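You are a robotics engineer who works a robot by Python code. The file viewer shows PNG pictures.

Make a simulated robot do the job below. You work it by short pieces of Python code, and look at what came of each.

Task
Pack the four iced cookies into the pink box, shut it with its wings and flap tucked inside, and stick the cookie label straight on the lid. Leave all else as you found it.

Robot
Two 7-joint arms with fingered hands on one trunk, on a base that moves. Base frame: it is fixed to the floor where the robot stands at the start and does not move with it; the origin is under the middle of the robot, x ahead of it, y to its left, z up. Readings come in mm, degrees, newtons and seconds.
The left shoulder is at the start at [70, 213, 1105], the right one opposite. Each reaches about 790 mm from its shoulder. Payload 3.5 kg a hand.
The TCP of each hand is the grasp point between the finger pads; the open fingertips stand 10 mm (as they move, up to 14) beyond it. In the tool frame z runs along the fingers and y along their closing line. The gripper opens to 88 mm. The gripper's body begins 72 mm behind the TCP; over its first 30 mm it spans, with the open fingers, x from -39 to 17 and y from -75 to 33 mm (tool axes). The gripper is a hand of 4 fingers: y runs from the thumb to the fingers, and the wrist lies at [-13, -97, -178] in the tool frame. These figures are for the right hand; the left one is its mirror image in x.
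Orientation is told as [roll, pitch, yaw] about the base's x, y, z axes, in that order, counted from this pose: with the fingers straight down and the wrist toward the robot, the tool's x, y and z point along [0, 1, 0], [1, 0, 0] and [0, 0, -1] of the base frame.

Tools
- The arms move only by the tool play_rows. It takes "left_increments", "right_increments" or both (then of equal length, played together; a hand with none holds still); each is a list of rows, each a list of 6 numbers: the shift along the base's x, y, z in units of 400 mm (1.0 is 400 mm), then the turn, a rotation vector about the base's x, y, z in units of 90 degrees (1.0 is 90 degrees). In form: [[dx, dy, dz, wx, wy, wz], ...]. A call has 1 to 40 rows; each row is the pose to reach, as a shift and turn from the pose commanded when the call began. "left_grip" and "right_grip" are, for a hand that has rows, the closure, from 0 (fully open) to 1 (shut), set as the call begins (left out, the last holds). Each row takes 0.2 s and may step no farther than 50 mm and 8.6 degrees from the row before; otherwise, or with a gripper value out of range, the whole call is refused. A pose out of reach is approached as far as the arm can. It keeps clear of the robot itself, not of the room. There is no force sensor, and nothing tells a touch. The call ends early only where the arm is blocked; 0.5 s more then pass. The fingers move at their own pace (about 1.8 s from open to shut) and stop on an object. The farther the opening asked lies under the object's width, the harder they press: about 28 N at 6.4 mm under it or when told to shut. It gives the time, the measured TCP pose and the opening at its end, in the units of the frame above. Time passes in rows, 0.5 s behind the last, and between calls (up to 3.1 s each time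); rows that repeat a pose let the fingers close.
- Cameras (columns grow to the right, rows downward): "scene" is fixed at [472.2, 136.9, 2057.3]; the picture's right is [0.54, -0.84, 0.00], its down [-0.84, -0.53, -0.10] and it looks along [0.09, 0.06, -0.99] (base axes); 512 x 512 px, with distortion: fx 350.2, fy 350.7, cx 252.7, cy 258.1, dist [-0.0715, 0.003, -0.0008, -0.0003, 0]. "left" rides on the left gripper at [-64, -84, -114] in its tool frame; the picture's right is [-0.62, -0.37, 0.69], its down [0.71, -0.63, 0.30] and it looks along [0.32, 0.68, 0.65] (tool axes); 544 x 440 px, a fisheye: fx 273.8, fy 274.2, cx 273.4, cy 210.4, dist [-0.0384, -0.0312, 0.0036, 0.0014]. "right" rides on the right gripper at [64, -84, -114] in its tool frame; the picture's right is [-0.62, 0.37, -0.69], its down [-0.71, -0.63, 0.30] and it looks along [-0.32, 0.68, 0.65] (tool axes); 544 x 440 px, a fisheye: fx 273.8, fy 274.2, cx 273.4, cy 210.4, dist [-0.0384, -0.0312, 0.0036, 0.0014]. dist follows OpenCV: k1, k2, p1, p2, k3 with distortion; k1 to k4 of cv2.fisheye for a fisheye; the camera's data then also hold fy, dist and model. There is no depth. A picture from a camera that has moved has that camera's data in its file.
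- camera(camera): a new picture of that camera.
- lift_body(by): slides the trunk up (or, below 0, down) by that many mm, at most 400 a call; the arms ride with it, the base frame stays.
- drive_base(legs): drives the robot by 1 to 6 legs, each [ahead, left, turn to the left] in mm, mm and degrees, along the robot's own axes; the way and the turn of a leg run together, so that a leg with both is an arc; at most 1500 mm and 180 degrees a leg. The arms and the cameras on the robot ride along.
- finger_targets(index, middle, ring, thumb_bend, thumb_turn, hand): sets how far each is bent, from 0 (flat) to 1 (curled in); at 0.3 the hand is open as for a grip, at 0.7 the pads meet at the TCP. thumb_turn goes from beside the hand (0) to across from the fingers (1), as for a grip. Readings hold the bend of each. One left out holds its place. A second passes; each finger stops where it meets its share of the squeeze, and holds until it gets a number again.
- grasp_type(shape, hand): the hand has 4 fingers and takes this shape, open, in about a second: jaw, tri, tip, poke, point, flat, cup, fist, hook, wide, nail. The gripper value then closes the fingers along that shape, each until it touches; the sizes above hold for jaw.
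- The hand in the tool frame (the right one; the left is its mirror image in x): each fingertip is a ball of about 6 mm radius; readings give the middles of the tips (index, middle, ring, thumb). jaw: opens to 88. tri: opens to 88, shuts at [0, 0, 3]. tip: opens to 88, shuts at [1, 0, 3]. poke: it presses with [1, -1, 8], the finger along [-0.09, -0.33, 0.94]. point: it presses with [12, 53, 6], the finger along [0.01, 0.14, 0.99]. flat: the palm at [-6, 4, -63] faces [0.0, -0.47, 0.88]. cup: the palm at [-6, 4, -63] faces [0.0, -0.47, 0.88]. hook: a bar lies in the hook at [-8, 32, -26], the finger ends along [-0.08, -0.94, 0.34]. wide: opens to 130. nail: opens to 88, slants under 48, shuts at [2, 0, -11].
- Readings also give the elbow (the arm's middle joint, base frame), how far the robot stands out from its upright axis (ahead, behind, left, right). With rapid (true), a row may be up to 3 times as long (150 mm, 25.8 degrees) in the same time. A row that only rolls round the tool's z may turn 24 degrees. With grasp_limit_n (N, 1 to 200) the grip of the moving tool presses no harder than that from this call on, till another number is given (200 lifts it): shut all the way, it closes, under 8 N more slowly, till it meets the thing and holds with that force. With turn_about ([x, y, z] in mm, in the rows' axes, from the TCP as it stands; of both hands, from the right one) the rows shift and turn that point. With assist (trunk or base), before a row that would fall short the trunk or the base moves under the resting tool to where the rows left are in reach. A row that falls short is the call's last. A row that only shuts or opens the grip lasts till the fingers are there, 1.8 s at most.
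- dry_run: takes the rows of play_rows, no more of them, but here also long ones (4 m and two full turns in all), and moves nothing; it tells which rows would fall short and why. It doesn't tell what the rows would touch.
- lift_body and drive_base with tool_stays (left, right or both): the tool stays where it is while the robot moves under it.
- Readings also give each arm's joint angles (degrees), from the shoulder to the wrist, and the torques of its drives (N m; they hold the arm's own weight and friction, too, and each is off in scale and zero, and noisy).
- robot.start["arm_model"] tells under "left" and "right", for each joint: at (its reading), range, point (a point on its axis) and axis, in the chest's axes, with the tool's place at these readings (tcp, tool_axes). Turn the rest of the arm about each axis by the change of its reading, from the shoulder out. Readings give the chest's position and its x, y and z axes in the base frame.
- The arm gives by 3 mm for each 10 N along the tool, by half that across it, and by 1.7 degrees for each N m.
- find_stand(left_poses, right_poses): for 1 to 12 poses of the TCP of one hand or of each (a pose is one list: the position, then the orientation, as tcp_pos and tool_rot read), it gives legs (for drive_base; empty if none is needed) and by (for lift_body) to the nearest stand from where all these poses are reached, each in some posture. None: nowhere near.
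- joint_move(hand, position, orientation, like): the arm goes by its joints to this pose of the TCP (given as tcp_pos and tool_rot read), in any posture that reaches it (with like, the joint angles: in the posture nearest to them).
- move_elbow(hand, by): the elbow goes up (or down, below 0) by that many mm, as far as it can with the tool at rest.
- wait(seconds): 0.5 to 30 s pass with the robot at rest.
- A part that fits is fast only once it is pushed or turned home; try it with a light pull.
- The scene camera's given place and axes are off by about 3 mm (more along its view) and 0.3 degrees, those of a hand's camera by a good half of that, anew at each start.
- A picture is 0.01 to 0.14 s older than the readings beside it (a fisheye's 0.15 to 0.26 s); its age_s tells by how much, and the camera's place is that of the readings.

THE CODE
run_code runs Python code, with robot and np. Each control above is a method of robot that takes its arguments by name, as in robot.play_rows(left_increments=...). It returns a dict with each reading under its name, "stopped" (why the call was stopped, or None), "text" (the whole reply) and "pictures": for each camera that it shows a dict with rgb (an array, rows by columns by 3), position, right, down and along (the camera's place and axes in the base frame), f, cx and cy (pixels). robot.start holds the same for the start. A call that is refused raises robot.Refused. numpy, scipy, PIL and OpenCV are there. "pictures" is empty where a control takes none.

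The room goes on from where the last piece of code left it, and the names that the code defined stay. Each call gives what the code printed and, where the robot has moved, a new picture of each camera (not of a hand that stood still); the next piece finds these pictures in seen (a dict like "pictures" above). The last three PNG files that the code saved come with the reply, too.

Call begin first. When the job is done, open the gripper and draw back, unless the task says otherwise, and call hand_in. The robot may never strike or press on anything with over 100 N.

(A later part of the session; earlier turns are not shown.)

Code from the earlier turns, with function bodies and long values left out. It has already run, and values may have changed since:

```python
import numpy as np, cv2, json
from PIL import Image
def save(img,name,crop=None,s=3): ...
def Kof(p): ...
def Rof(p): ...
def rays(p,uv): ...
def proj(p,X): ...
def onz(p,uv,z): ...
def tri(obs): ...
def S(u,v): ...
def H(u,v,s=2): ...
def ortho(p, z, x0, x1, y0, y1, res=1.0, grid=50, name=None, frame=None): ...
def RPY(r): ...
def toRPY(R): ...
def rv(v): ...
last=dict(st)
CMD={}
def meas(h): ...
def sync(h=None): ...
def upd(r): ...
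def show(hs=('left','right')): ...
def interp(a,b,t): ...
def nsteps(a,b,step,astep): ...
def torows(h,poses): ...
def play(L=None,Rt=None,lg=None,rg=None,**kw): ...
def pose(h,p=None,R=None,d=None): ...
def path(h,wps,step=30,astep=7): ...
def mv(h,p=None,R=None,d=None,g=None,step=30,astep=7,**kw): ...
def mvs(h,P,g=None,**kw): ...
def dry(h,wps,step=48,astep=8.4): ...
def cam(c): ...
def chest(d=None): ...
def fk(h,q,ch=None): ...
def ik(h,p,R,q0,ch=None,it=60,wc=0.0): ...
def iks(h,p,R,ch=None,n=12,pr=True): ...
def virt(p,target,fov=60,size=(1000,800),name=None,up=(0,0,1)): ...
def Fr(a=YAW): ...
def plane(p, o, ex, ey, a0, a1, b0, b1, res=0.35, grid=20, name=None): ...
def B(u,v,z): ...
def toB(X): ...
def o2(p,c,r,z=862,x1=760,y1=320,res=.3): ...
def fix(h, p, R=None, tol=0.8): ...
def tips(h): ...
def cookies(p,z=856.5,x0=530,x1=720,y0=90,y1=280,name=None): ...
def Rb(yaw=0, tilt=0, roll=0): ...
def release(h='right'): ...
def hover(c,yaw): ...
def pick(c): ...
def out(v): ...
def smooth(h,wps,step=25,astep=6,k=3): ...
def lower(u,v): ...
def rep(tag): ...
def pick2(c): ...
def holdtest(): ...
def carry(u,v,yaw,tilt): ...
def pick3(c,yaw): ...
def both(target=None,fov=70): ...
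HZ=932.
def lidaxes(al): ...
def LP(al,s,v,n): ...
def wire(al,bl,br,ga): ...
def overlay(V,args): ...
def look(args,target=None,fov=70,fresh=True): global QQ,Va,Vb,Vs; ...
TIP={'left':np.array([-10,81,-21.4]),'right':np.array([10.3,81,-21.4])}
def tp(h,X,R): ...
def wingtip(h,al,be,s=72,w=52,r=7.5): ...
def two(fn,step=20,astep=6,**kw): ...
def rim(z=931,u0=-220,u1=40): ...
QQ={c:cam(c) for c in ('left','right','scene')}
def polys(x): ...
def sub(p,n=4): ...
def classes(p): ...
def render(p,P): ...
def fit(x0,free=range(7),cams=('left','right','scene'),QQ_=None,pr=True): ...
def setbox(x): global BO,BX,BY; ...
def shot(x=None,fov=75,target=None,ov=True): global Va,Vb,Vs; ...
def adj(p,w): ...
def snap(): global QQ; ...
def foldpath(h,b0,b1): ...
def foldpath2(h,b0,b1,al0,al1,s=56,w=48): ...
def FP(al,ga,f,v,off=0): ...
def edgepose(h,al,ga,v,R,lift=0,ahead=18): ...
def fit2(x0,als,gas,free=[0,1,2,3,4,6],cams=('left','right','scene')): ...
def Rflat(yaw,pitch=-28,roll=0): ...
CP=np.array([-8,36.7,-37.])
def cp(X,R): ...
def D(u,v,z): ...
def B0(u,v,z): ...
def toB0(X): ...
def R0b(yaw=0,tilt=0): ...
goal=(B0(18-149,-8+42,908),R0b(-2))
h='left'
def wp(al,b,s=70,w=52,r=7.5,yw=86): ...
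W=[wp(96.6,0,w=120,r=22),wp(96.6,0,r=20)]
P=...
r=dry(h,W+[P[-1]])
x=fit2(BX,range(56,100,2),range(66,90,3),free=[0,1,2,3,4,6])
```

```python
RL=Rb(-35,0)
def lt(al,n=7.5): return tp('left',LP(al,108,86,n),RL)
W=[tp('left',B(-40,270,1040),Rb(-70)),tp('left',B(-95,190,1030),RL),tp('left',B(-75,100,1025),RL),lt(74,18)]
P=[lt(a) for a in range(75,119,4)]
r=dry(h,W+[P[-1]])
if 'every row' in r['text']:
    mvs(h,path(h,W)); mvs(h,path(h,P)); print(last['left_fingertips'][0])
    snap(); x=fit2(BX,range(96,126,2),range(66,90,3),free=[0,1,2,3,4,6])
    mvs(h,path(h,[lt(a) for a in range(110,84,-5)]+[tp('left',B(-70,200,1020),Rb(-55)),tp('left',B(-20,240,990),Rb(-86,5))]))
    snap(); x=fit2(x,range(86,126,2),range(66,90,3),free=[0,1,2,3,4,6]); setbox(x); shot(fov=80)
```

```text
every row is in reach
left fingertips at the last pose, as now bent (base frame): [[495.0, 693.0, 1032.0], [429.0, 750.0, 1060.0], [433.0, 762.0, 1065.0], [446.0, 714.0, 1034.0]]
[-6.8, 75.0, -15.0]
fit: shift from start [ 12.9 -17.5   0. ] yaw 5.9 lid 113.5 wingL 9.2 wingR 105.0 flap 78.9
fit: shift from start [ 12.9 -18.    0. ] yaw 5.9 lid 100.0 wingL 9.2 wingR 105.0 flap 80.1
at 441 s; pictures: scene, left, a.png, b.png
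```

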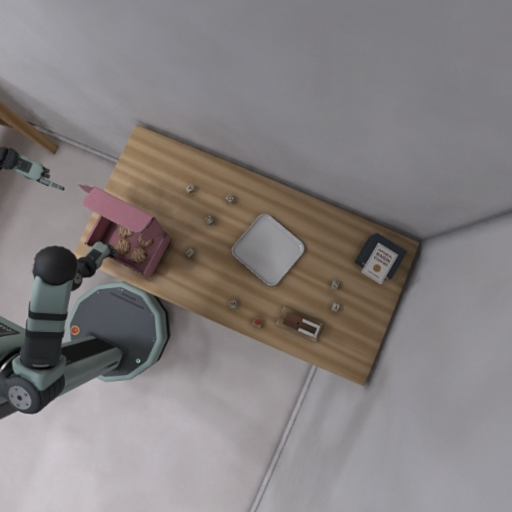

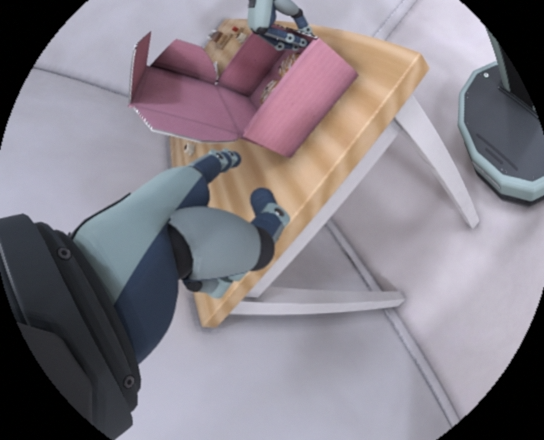

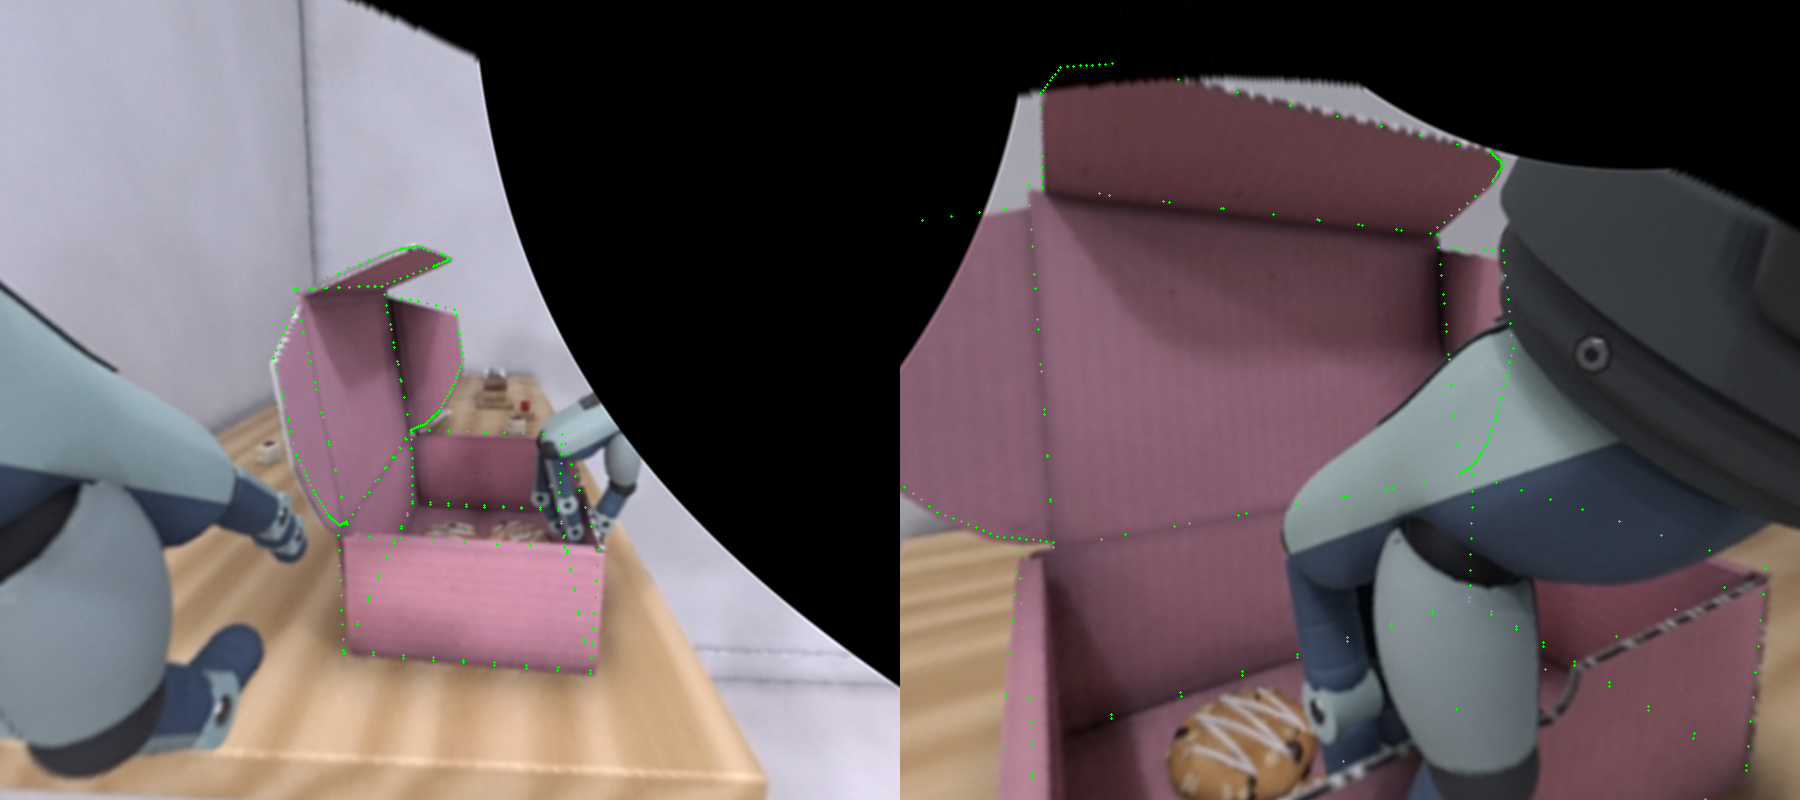

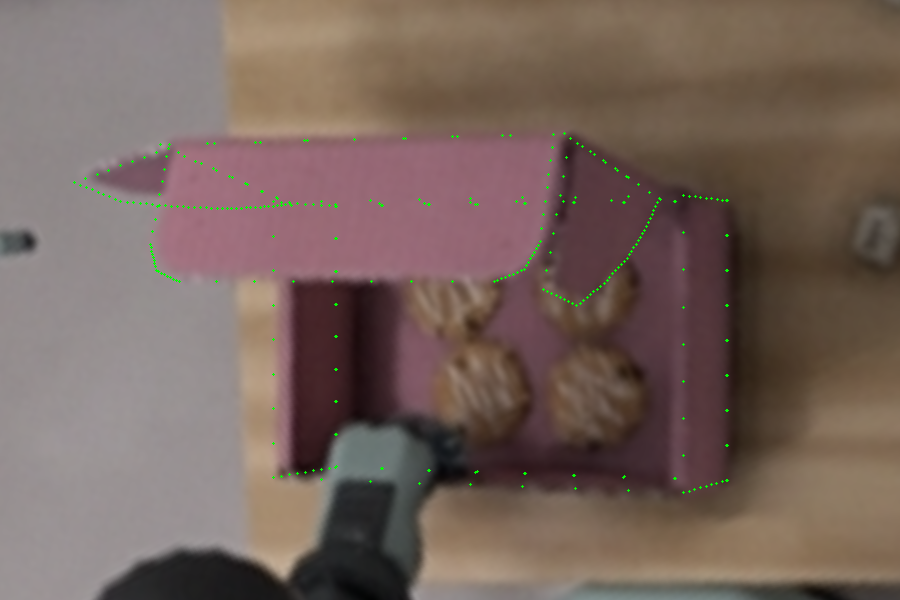

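```python
W=[wp(100,5,s=42,w=110,r=22),wp(100,8,s=42,w=46,r=18)]
mvs(h,path(h,W))
P=[wp(np.interp(b,[5,35],[100,86]),b,s=41,w=np.interp(b,[10,35],[46,43])) for b in range(5,41,3)]
mvs(h,path(h,P)); print(last['left_fingertips'][0],last['left_joint torques'],toB(tips(h)[0]))
snap(); BX[4]=25; x=fit2(BX,range(66,102,2),[80],free=[0,1,2,3,4]); setbox(x); shot(fov=80)
```

```text
[-10.8, 84.1, -25.9] [16.52, -0.24, 4.38, -0.69, -1.31, -0.43, 0.07] [-21.8 140.8 975. ]
fit: shift from start [ 11.5 -17.7   0. ] yaw 5.9 lid 88.0 wingL 50.2 wingR 105.0 flap 80.0
at 446 s; pictures: scene, left, a.png, b.png
```

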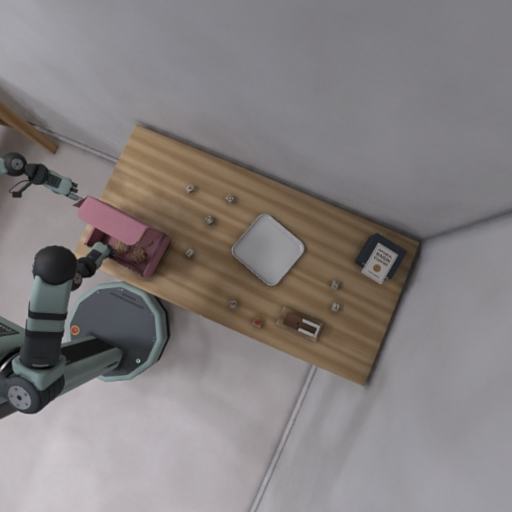

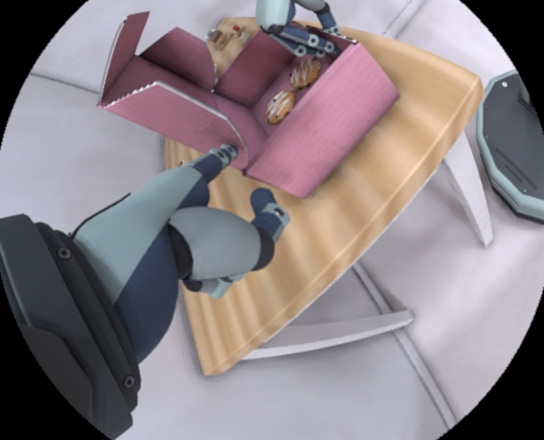

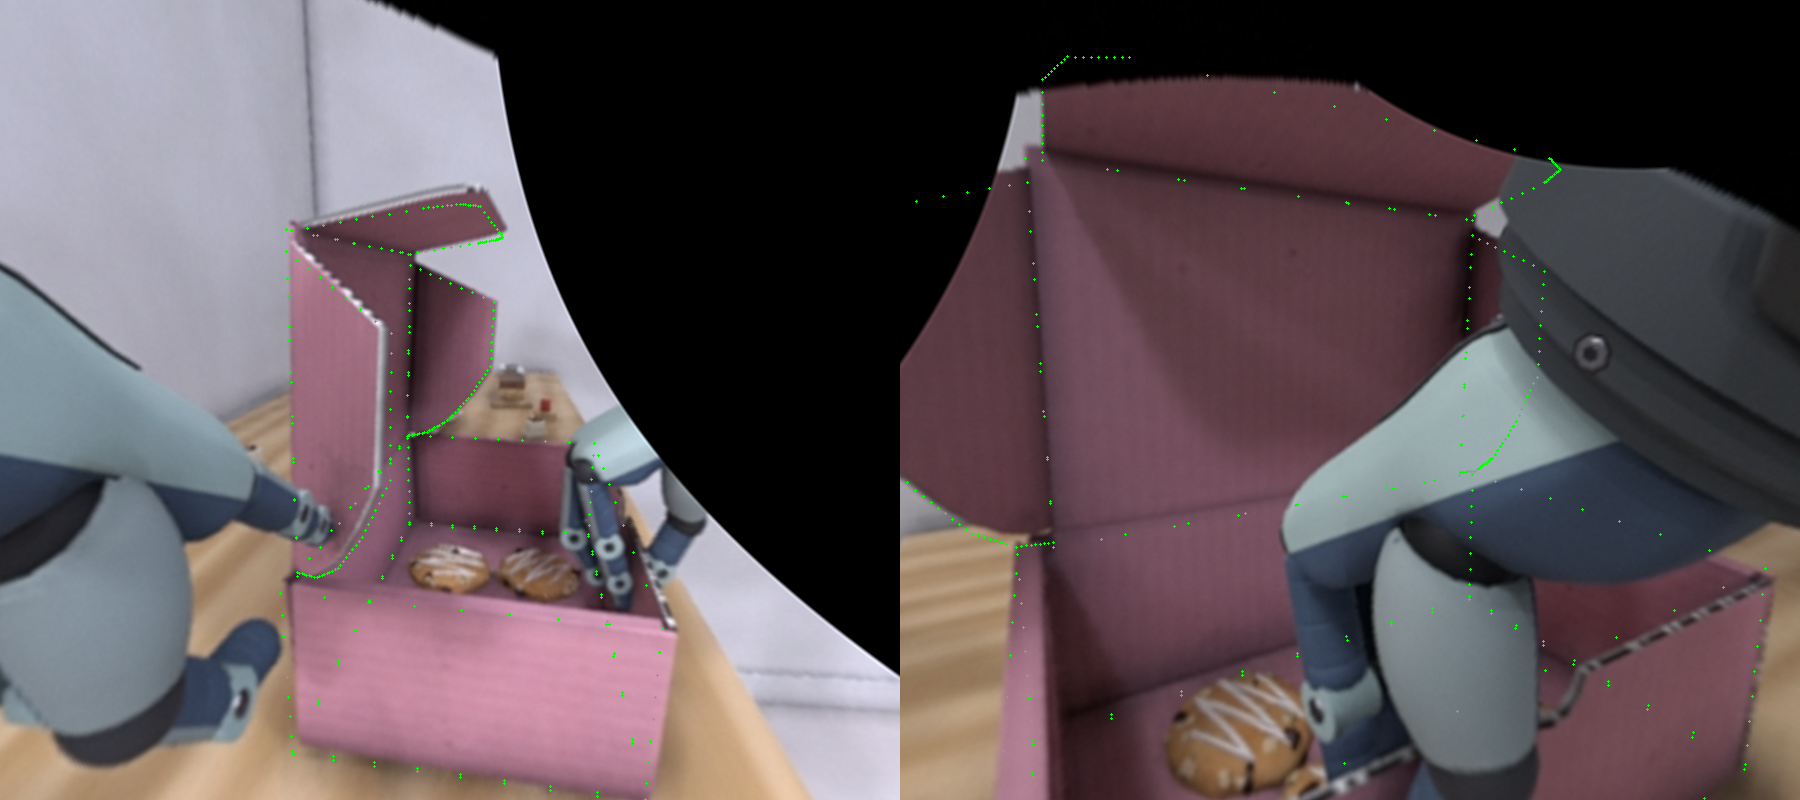

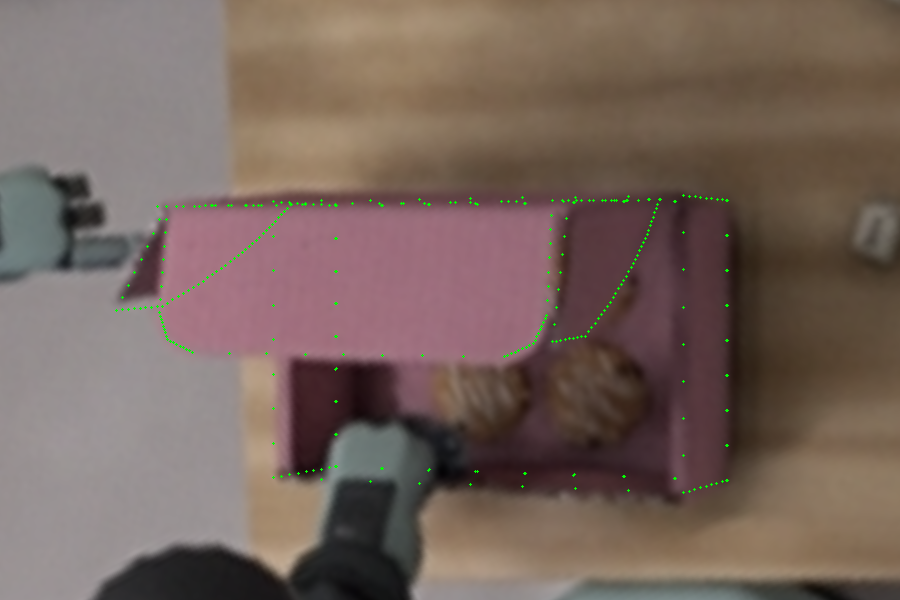

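```python
P=[wp(86,b,s=42,w=42) for b in range(42,103,4)]
mvs(h,path(h,P)); print(last['left_fingertips'][0],last['left_joint torques'],toB(tips(h)[0]))
snap(); BX[4]=95; x=fit2(BX,range(66,102,2),[80],free=[0,1,2,3,4]); setbox(x); shot(fov=80)
```

```text
[-19.5, 82.3, -23.6] [16.37, -0.41, 3.6, -2.0, -1.01, 0.18, 0.14] [-52.4 100.7 972.7]
fit: shift from start [ 12.1 -21.9   0. ] yaw 4.7 lid 94.5 wingL 76.6 wingR 105.0 flap 80.0
at 450 s; pictures: scene, left, a.png, b.png
```

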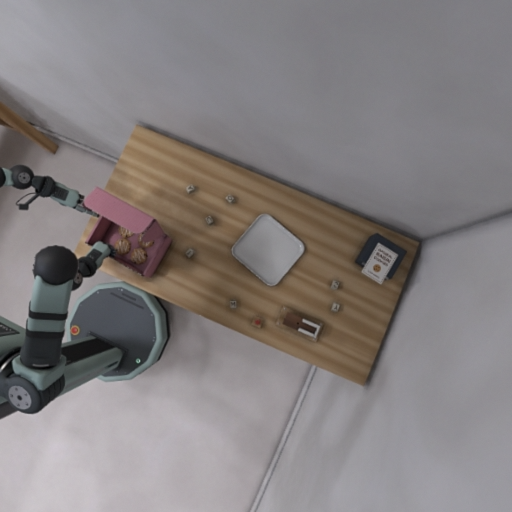

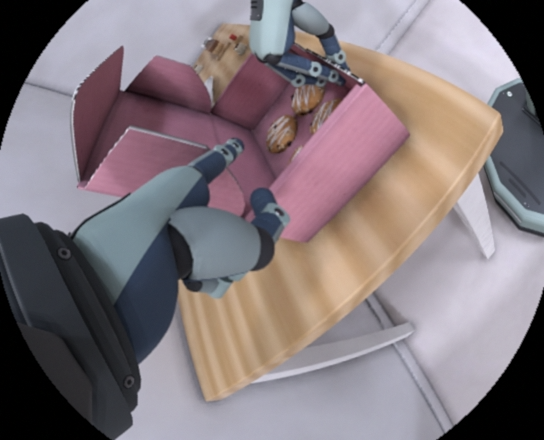

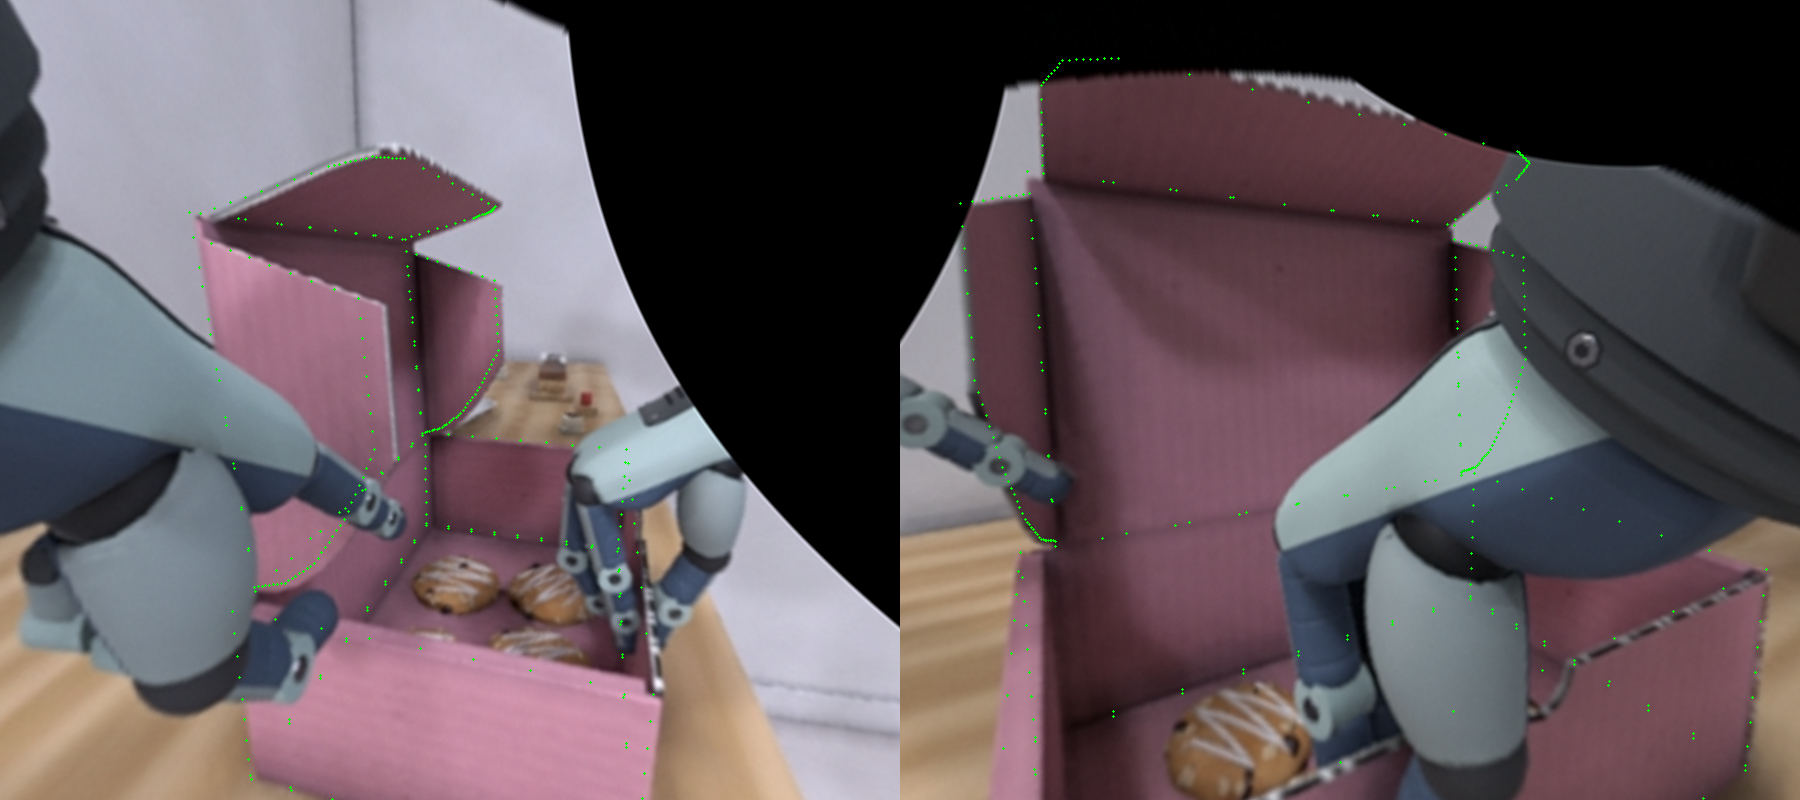

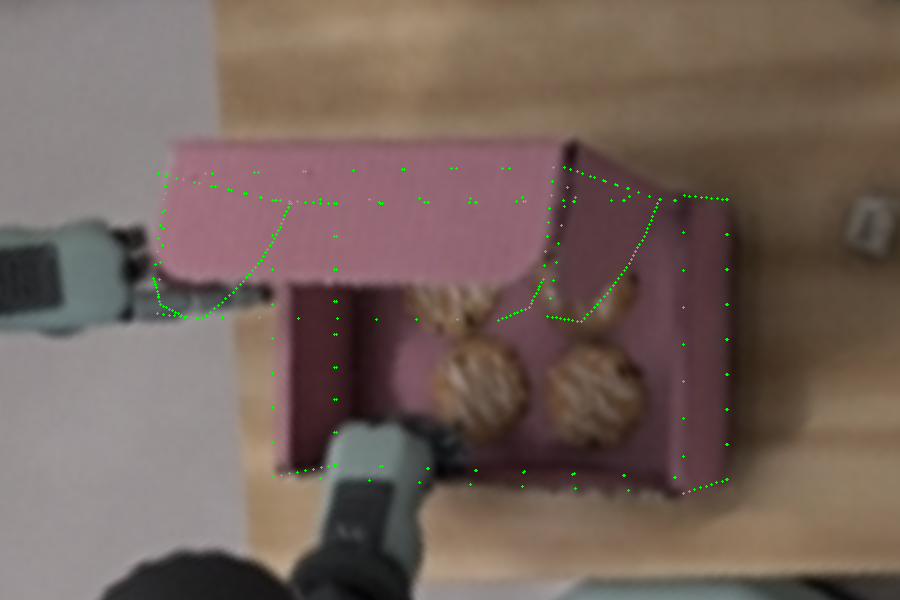

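```python
mvs(h,path(h,[pose(h,d=D(-8,30,0)),pose(h,d=D(-8,90,25))],8)); upd(robot.wait(seconds=1))
snap(); BX[4]=62; x=fit2(BX,range(80,110,2),[80],free=[0,1,2,3,4,6]); setbox(x); shot(fov=80)
```

```text
fit: shift from start [ 12.5 -22.    0. ] yaw 4.4 lid 99.1 wingL 55.6 wingR 105.0 flap 79.1
at 455 s; pictures: scene, left, a.png, b.png
```

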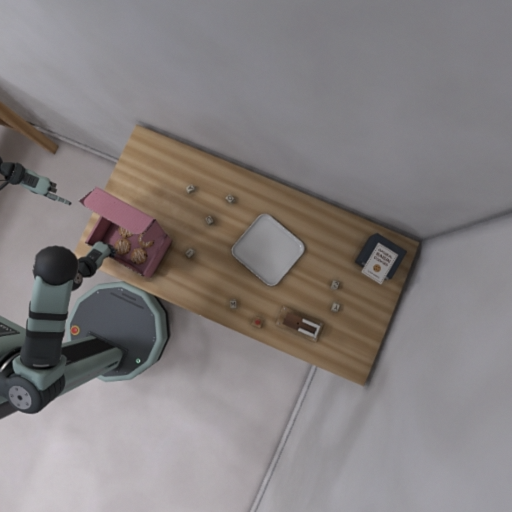

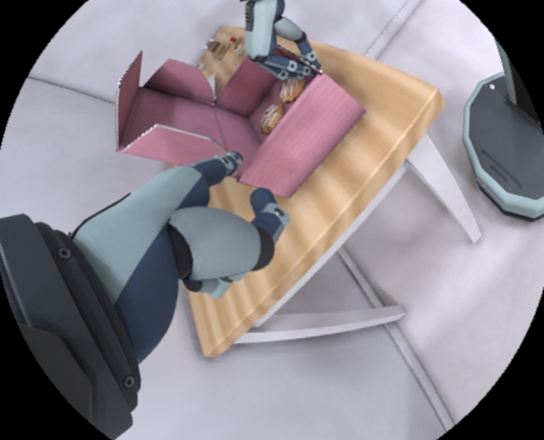

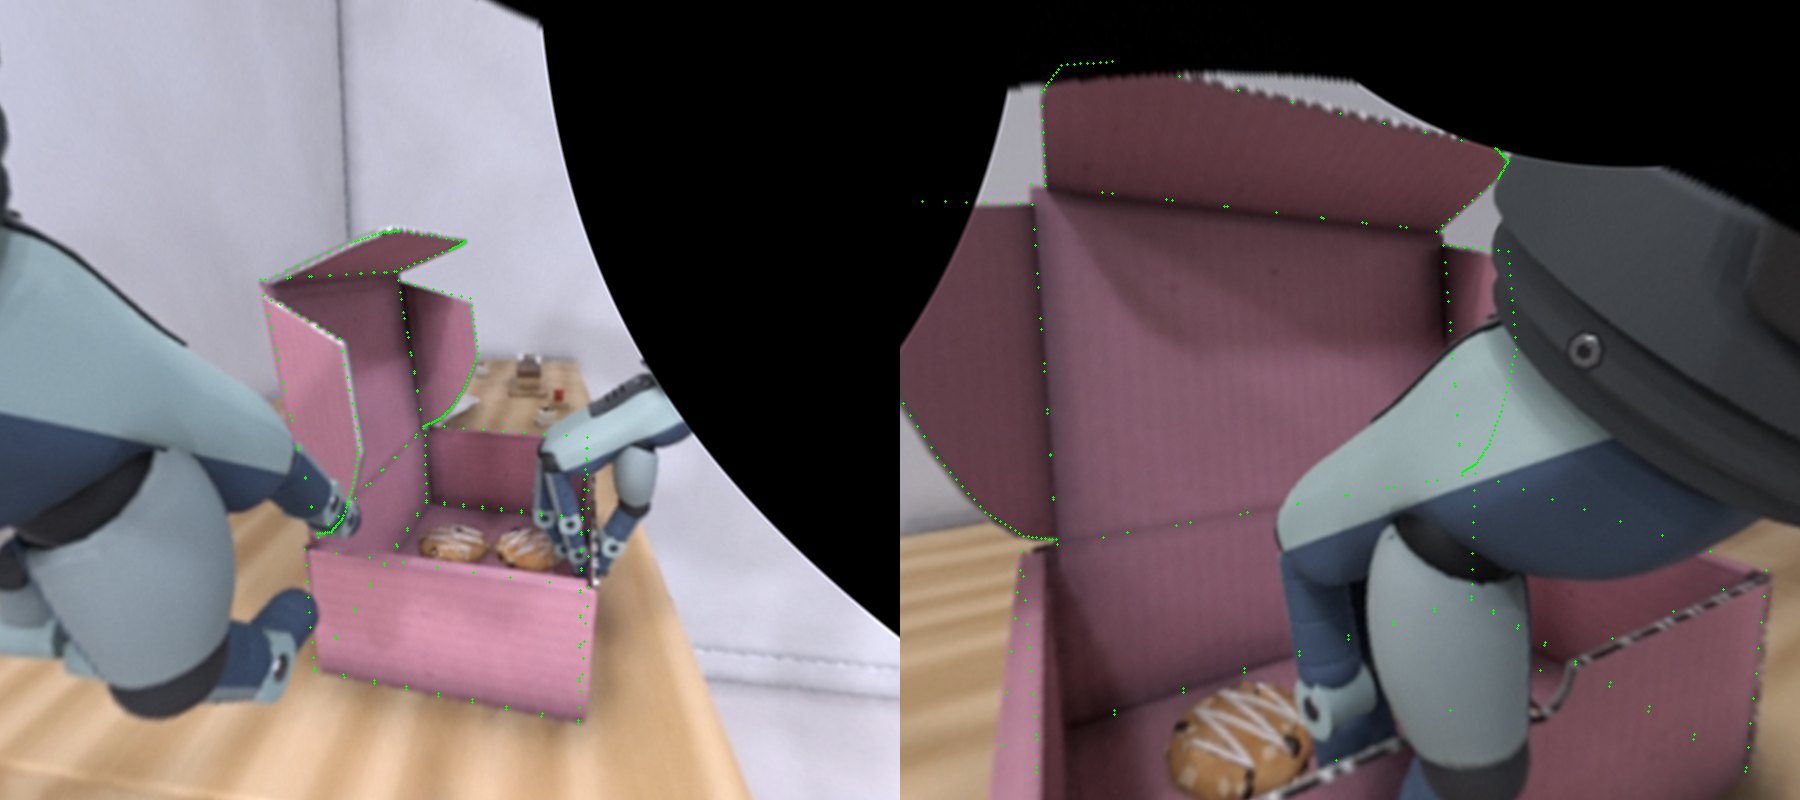

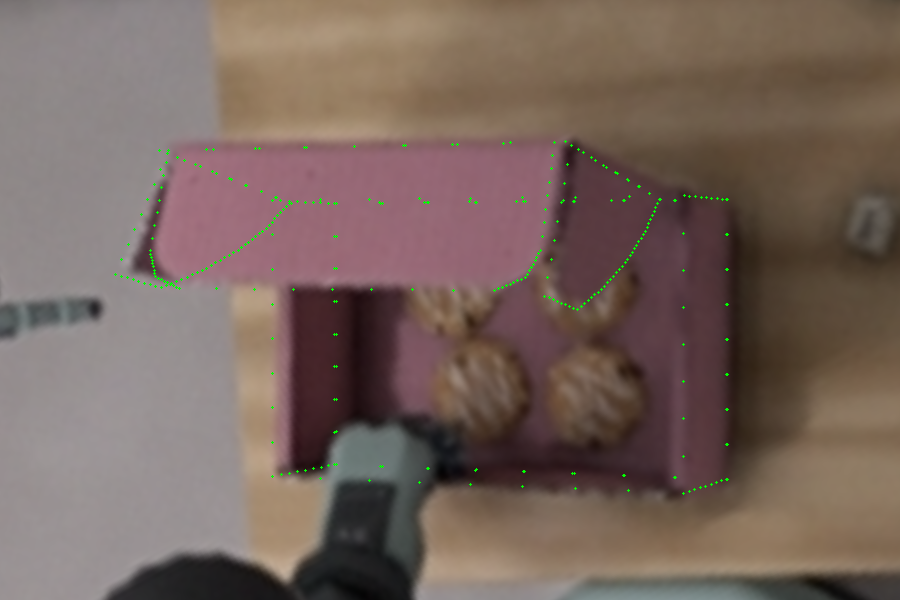

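```python
W=[wp(99,50,s=86,w=50,r=30),wp(99,55,s=86,w=48,r=12)]
mvs(h,path(h,W))
P=[wp(a,b,s=86,w=48) for a,b in [(99,56),(98,62),(96,70),(94,78),(91,86),(88,94),(85,100),(82,104)]]
mvs(h,path(h,P,5)); print(last['left_fingertips'][0],last['left_joint torques'],toB(tips(h)[0]))
upd(robot.wait(seconds=0.5)); snap(); BX[4]=96; x=fit2(BX,range(70,104,2),[80],free=[0,1,2,3,4]); setbox(x); shot(fov=80)
```

```text
[-8.6, 82.5, -22.0] [15.34, 0.23, 3.52, -1.91, -0.8, 0.04, 0.16] [ -57.    96.8 1012.9]
fit: shift from start [ 12.5 -22.    0. ] yaw 4.4 lid 96.9 wingL 60.0 wingR 105.0 flap 80.0
at 460 s; pictures: scene, left, a.png, b.png
```

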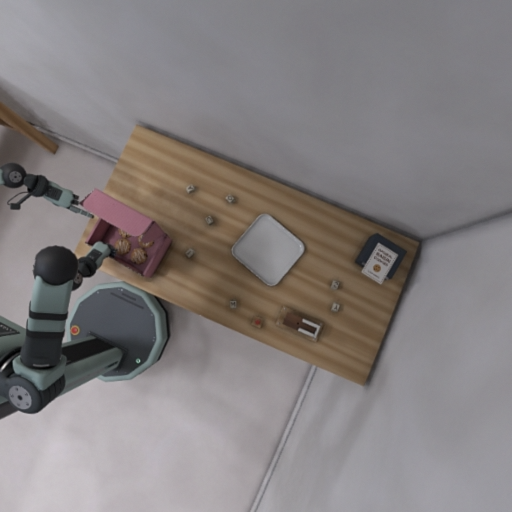

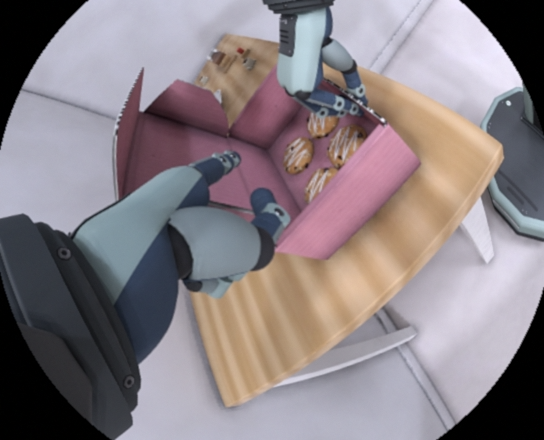

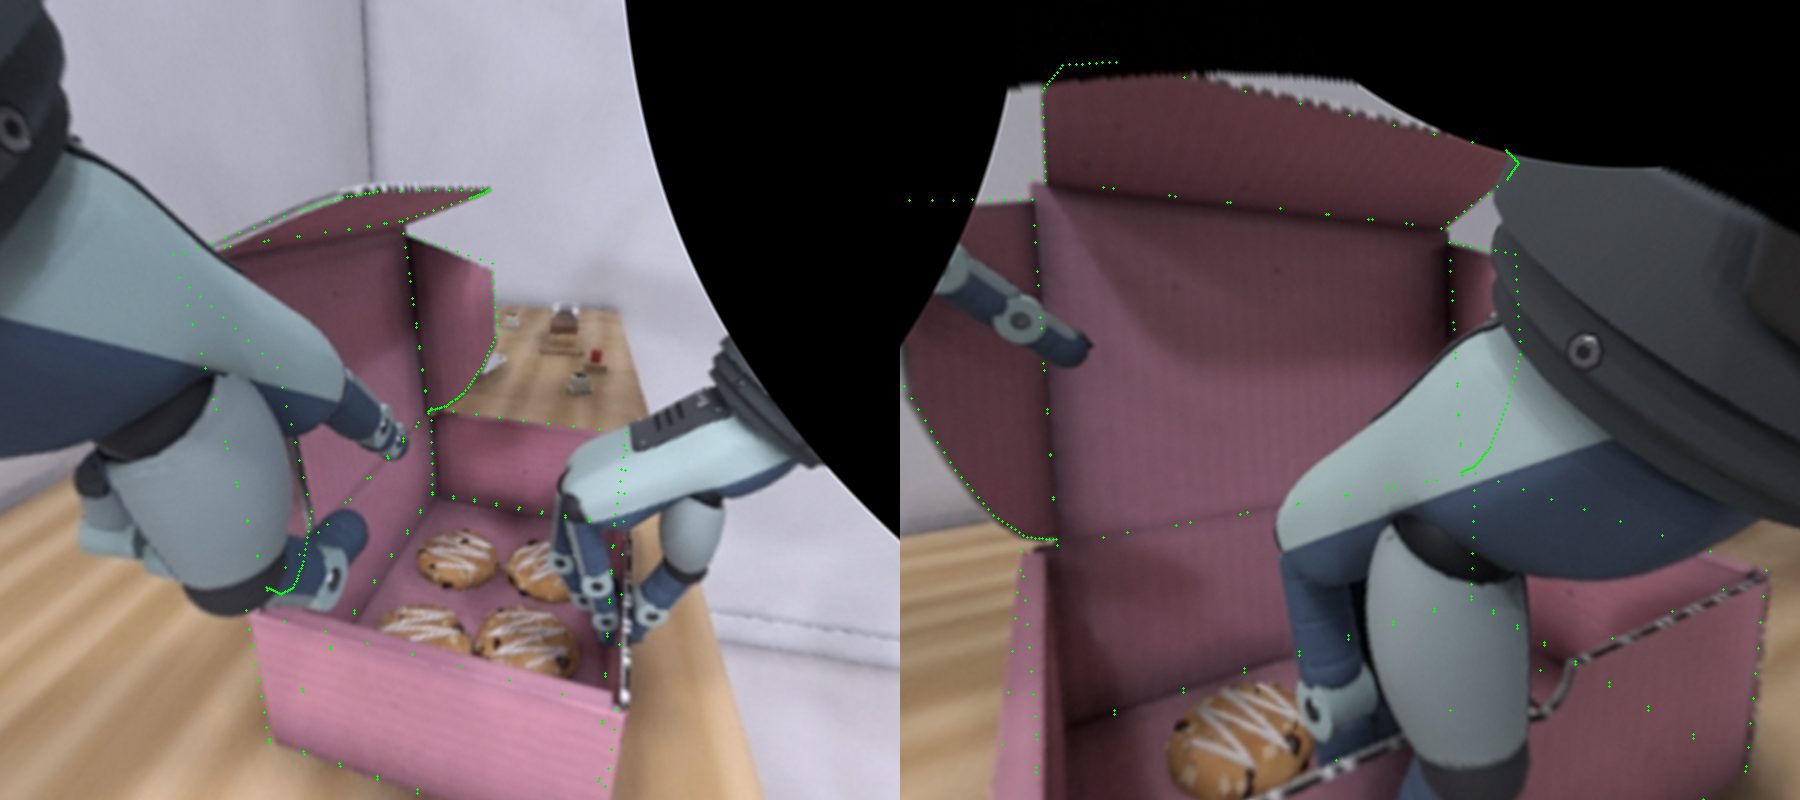

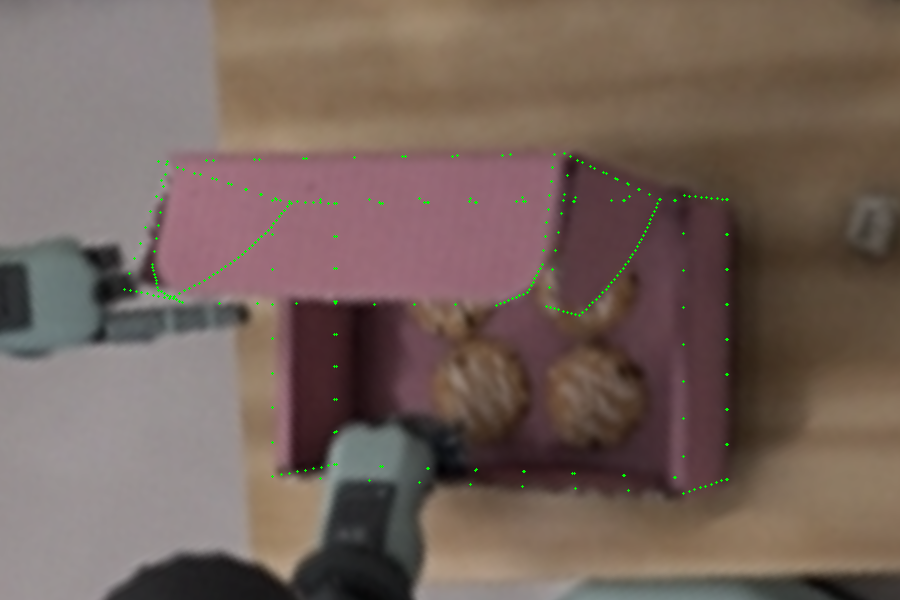

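```python
mvs(h,path(h,[pose(h,d=D(-10,30,0)),pose(h,d=D(-8,80,0)),wp(97,52,s=86,w=50,r=35),wp(97,58,s=86,w=46,r=12)],10))
P=[wp(np.interp(b,[60,80,112],[97,95,98]),b,s=86,w=46) for b in range(60,113,4)]
mvs(h,path(h,P,5)); print(last['left_fingertips'][0],last['left_joint torques'],toB(tips(h)[0]))
upd(robot.wait(seconds=0.5)); snap(); BX[4]=105; x=fit2(BX,range(86,108,2),[80],free=[0,1,2,3]); setbox(x); shot(fov=80)
```

```text
[-1.7, 83.2, -23.0] [16.87, -0.36, 4.42, -2.27, -1.11, 0.18, 0.23] [ -23.1   91.8 1026.3]
fit: shift from start [ 12.5 -22.    0. ] yaw 4.4 lid 100.0 wingL 105.0 wingR 105.0 flap 80.0
at 469 s; pictures: scene, left, a.png, b.png
```

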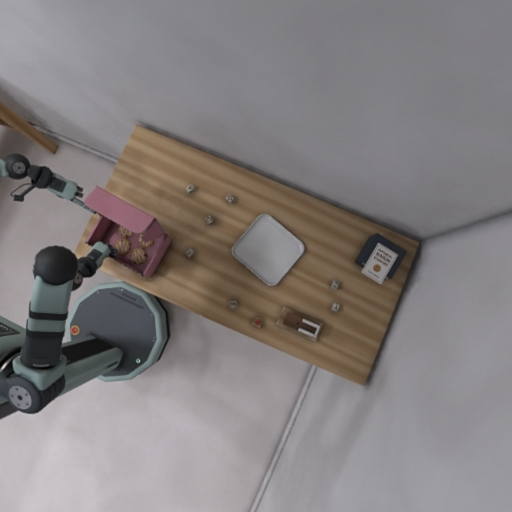

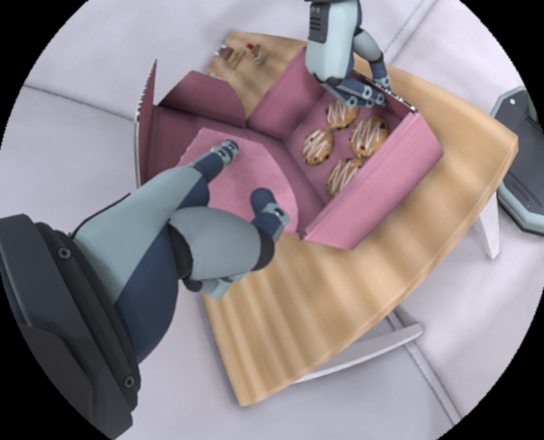

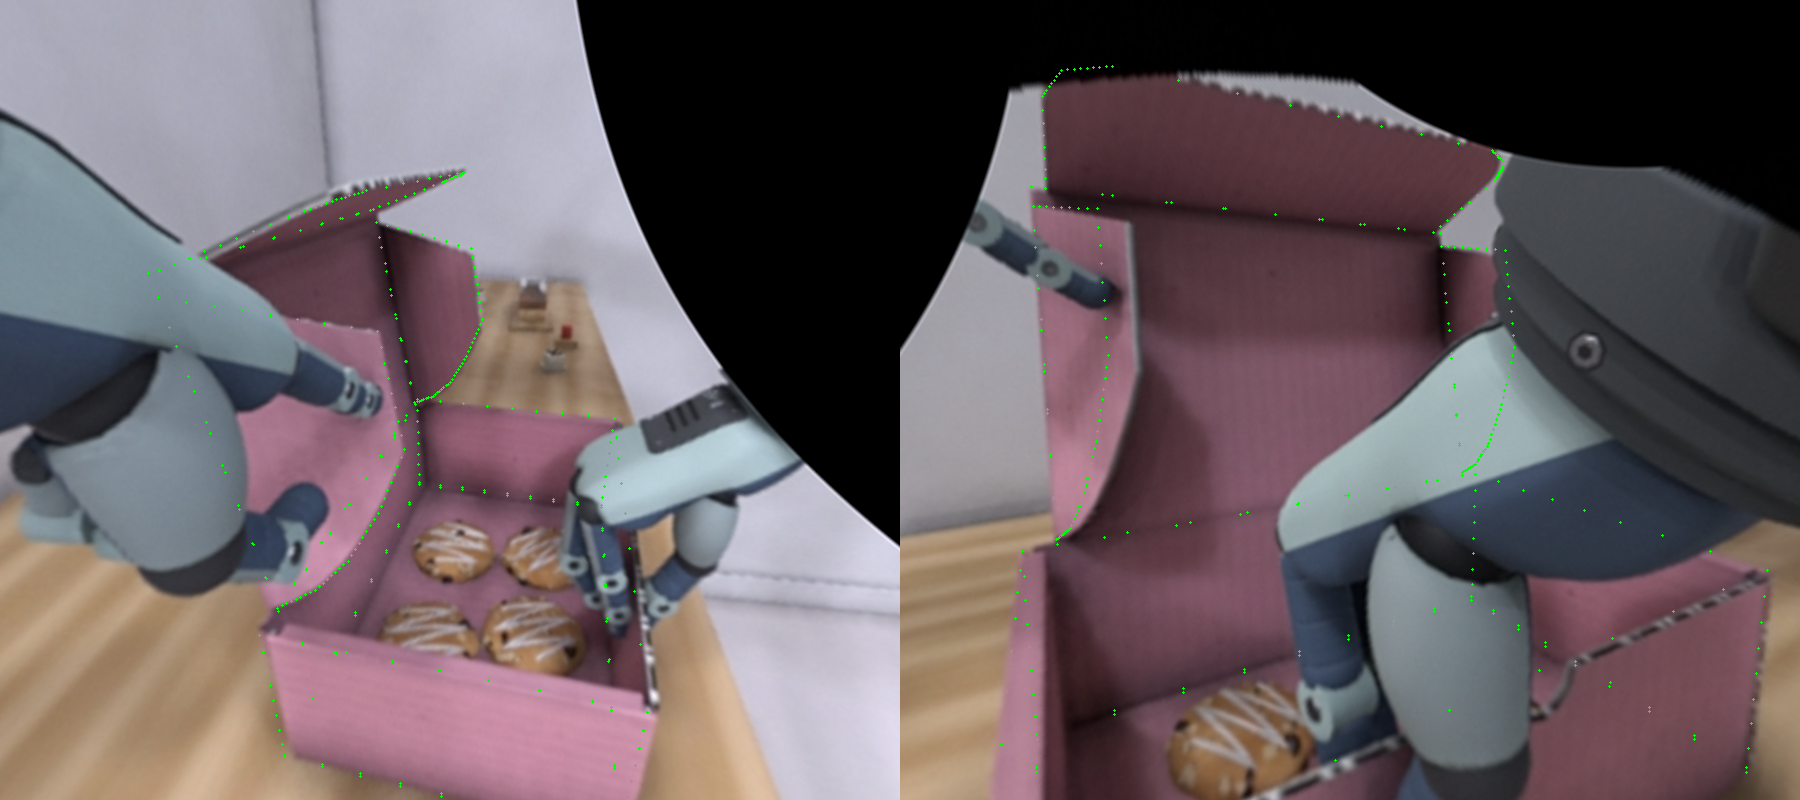

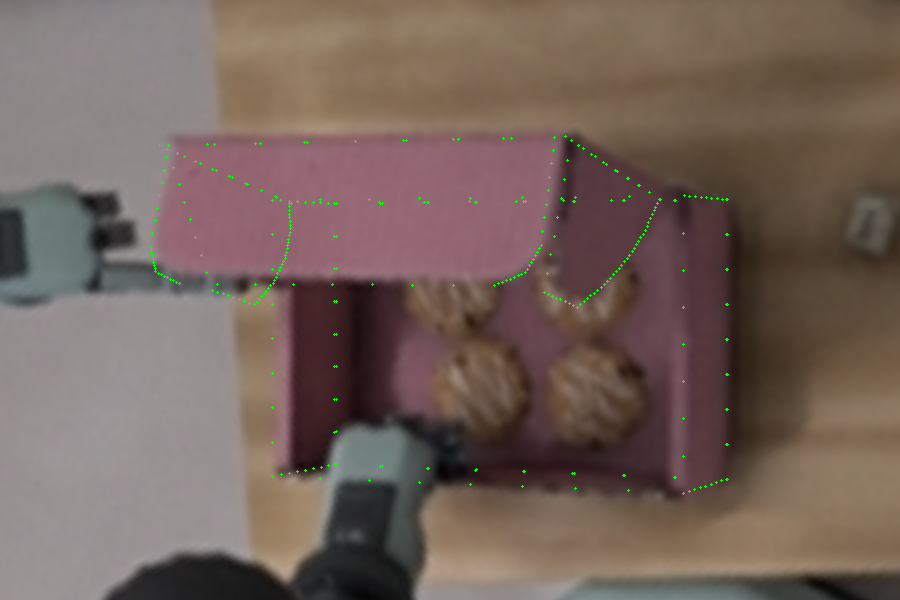

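```python
mvs(h,path(h,[wp(98,b,s=86,w=46) for b in range(108,63,-6)]+[wp(98,60,s=86,w=50,r=45)],8)); upd(robot.wait(seconds=1))
snap(); BX[4]=78; x=fit2(BX,range(86,108,2),[80],free=[0,1,2,3,4,6]); setbox(x)
a0=BX[3]
def bk(al,off=7.5,v=78): return tp('left',LP(al,124,v,-off),Rb(-90,0))
W=[bk(a0,-30,190),bk(a0,25,170),bk(a0,22)]
P=[bk(a) for a in np.arange(a0+2,61,-3)]
r=dry(h,W+[P[-1]])
if 'every row' in r['text']:
    mvs(h,path(h,W)); mvs(h,path(h,P,8)); print(last['left_fingertips'][0]); upd(robot.wait(seconds=0.5))
    snap(); x=fit2(BX,range(56,84,2),[80],free=[0,1,2,3,4,6]); setbox(x); shot(fov=80)
```

```text
fit: shift from start [ 13.3 -22.6   0. ] yaw 4.0 lid 98.0 wingL 75.6 wingR 105.0 flap 79.1
every row is in reach
left fingertips at the last pose, as now bent (base frame): [[416.0, 671.0, 1047.0], [428.0, 759.0, 1074.0], [441.0, 762.0, 1079.0], [407.0, 726.0, 1048.0]]
[-11.3, 81.3, -21.4]
fit: shift from start [ 11.  -22.2   0. ] yaw 4.0 lid 65.9 wingL 75.6 wingR 105.0 flap 71.0
at 479 s; pictures: scene, left, a.png, b.png
```

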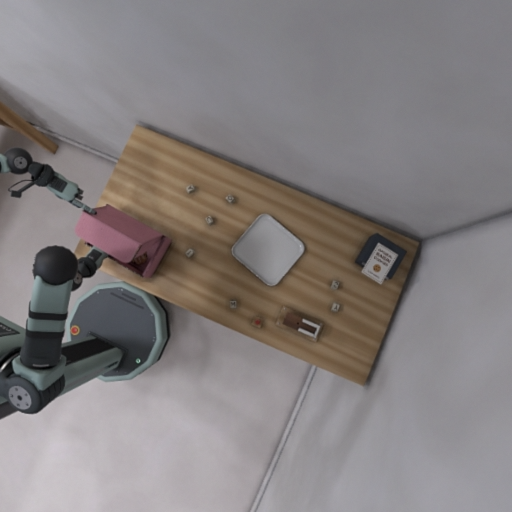

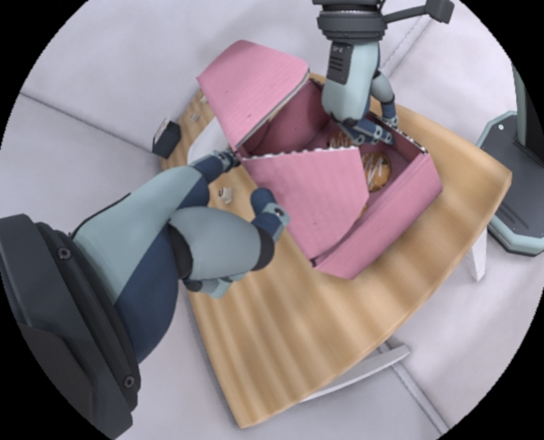

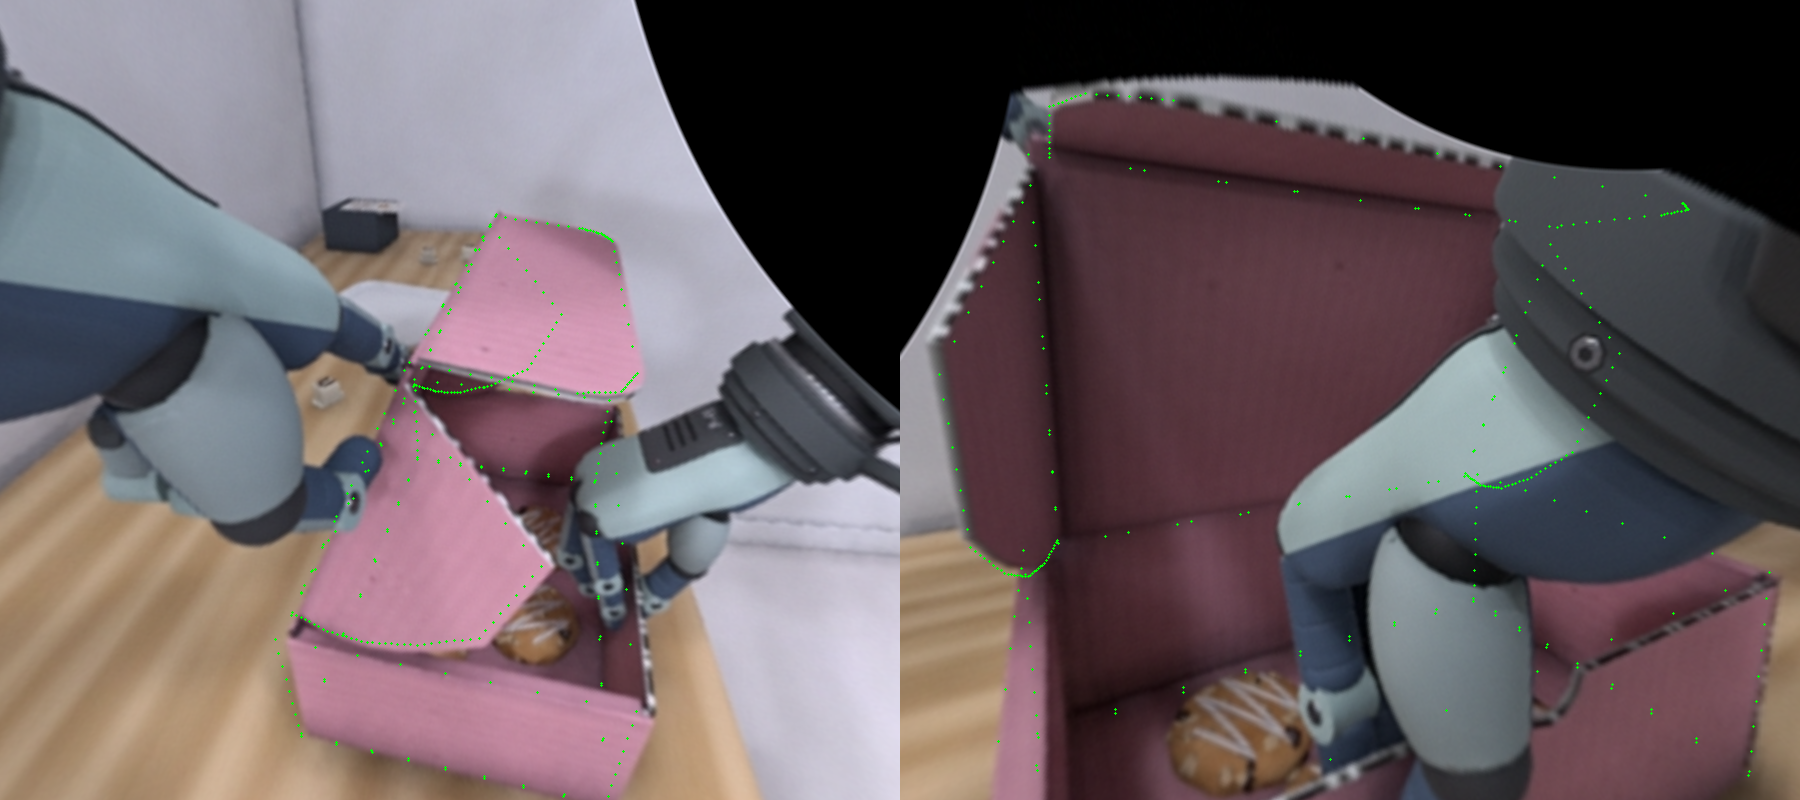

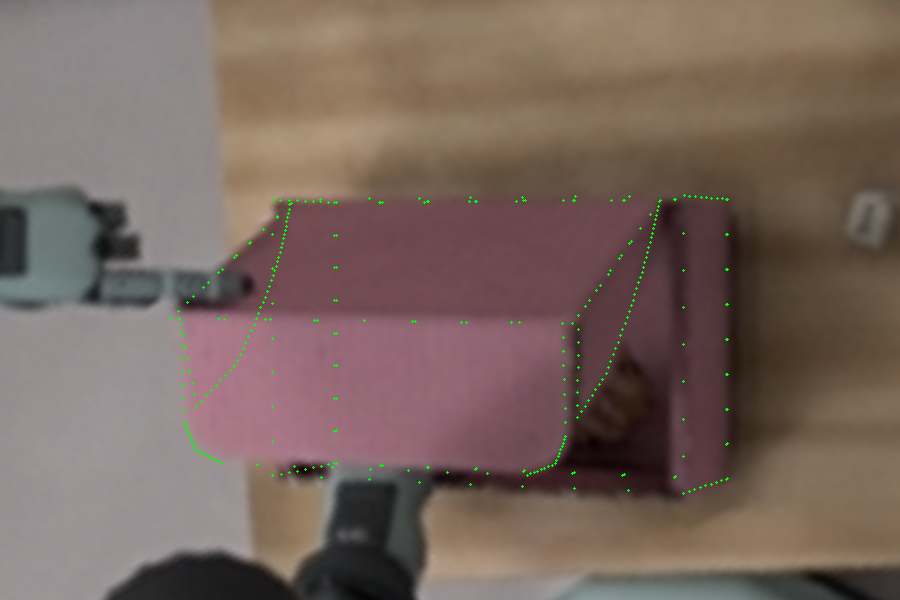

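```python
show()
print(BX)
```

```text
left [ 421.   752.9 1026.3] [ -0.2  -0.3 -85.6] w 41.8 err [ 2.7 -0.8  1. ] elbow [204.0, 967.1, 1363.9] q [117.6, 14.2, 36.6, 83.1, 1.3, -40.0, -88.5]
right [315.6 629.7 903. ] [-0.2 -0.2  7.5] w 0.0 err [ 0.3 -0.5  2. ] elbow [286.5, 526.7, 1330.6] q [110.0, -3.1, 38.7, 127.0, 57.2, 42.3, 36.5]
[464.5 597.7   4.   65.9  75.6 105.   71. ]
at 479 s; pictures: none, as the robot has not moved
```

```python
print(HZ,TIP,CP)
snap(); shot(ov=False); 
Image.fromarray(QQ['scene']['rgb']).resize((1024,1024)).save('c.png')
```

```text
932.0 {'left': array([-10. ,  81. , -21.4]), 'right': array([ 10.3,  81. , -21.4])} [ -8.   36.7 -37. ]
at 479 s; pictures: a.png, b.png, c.png
```

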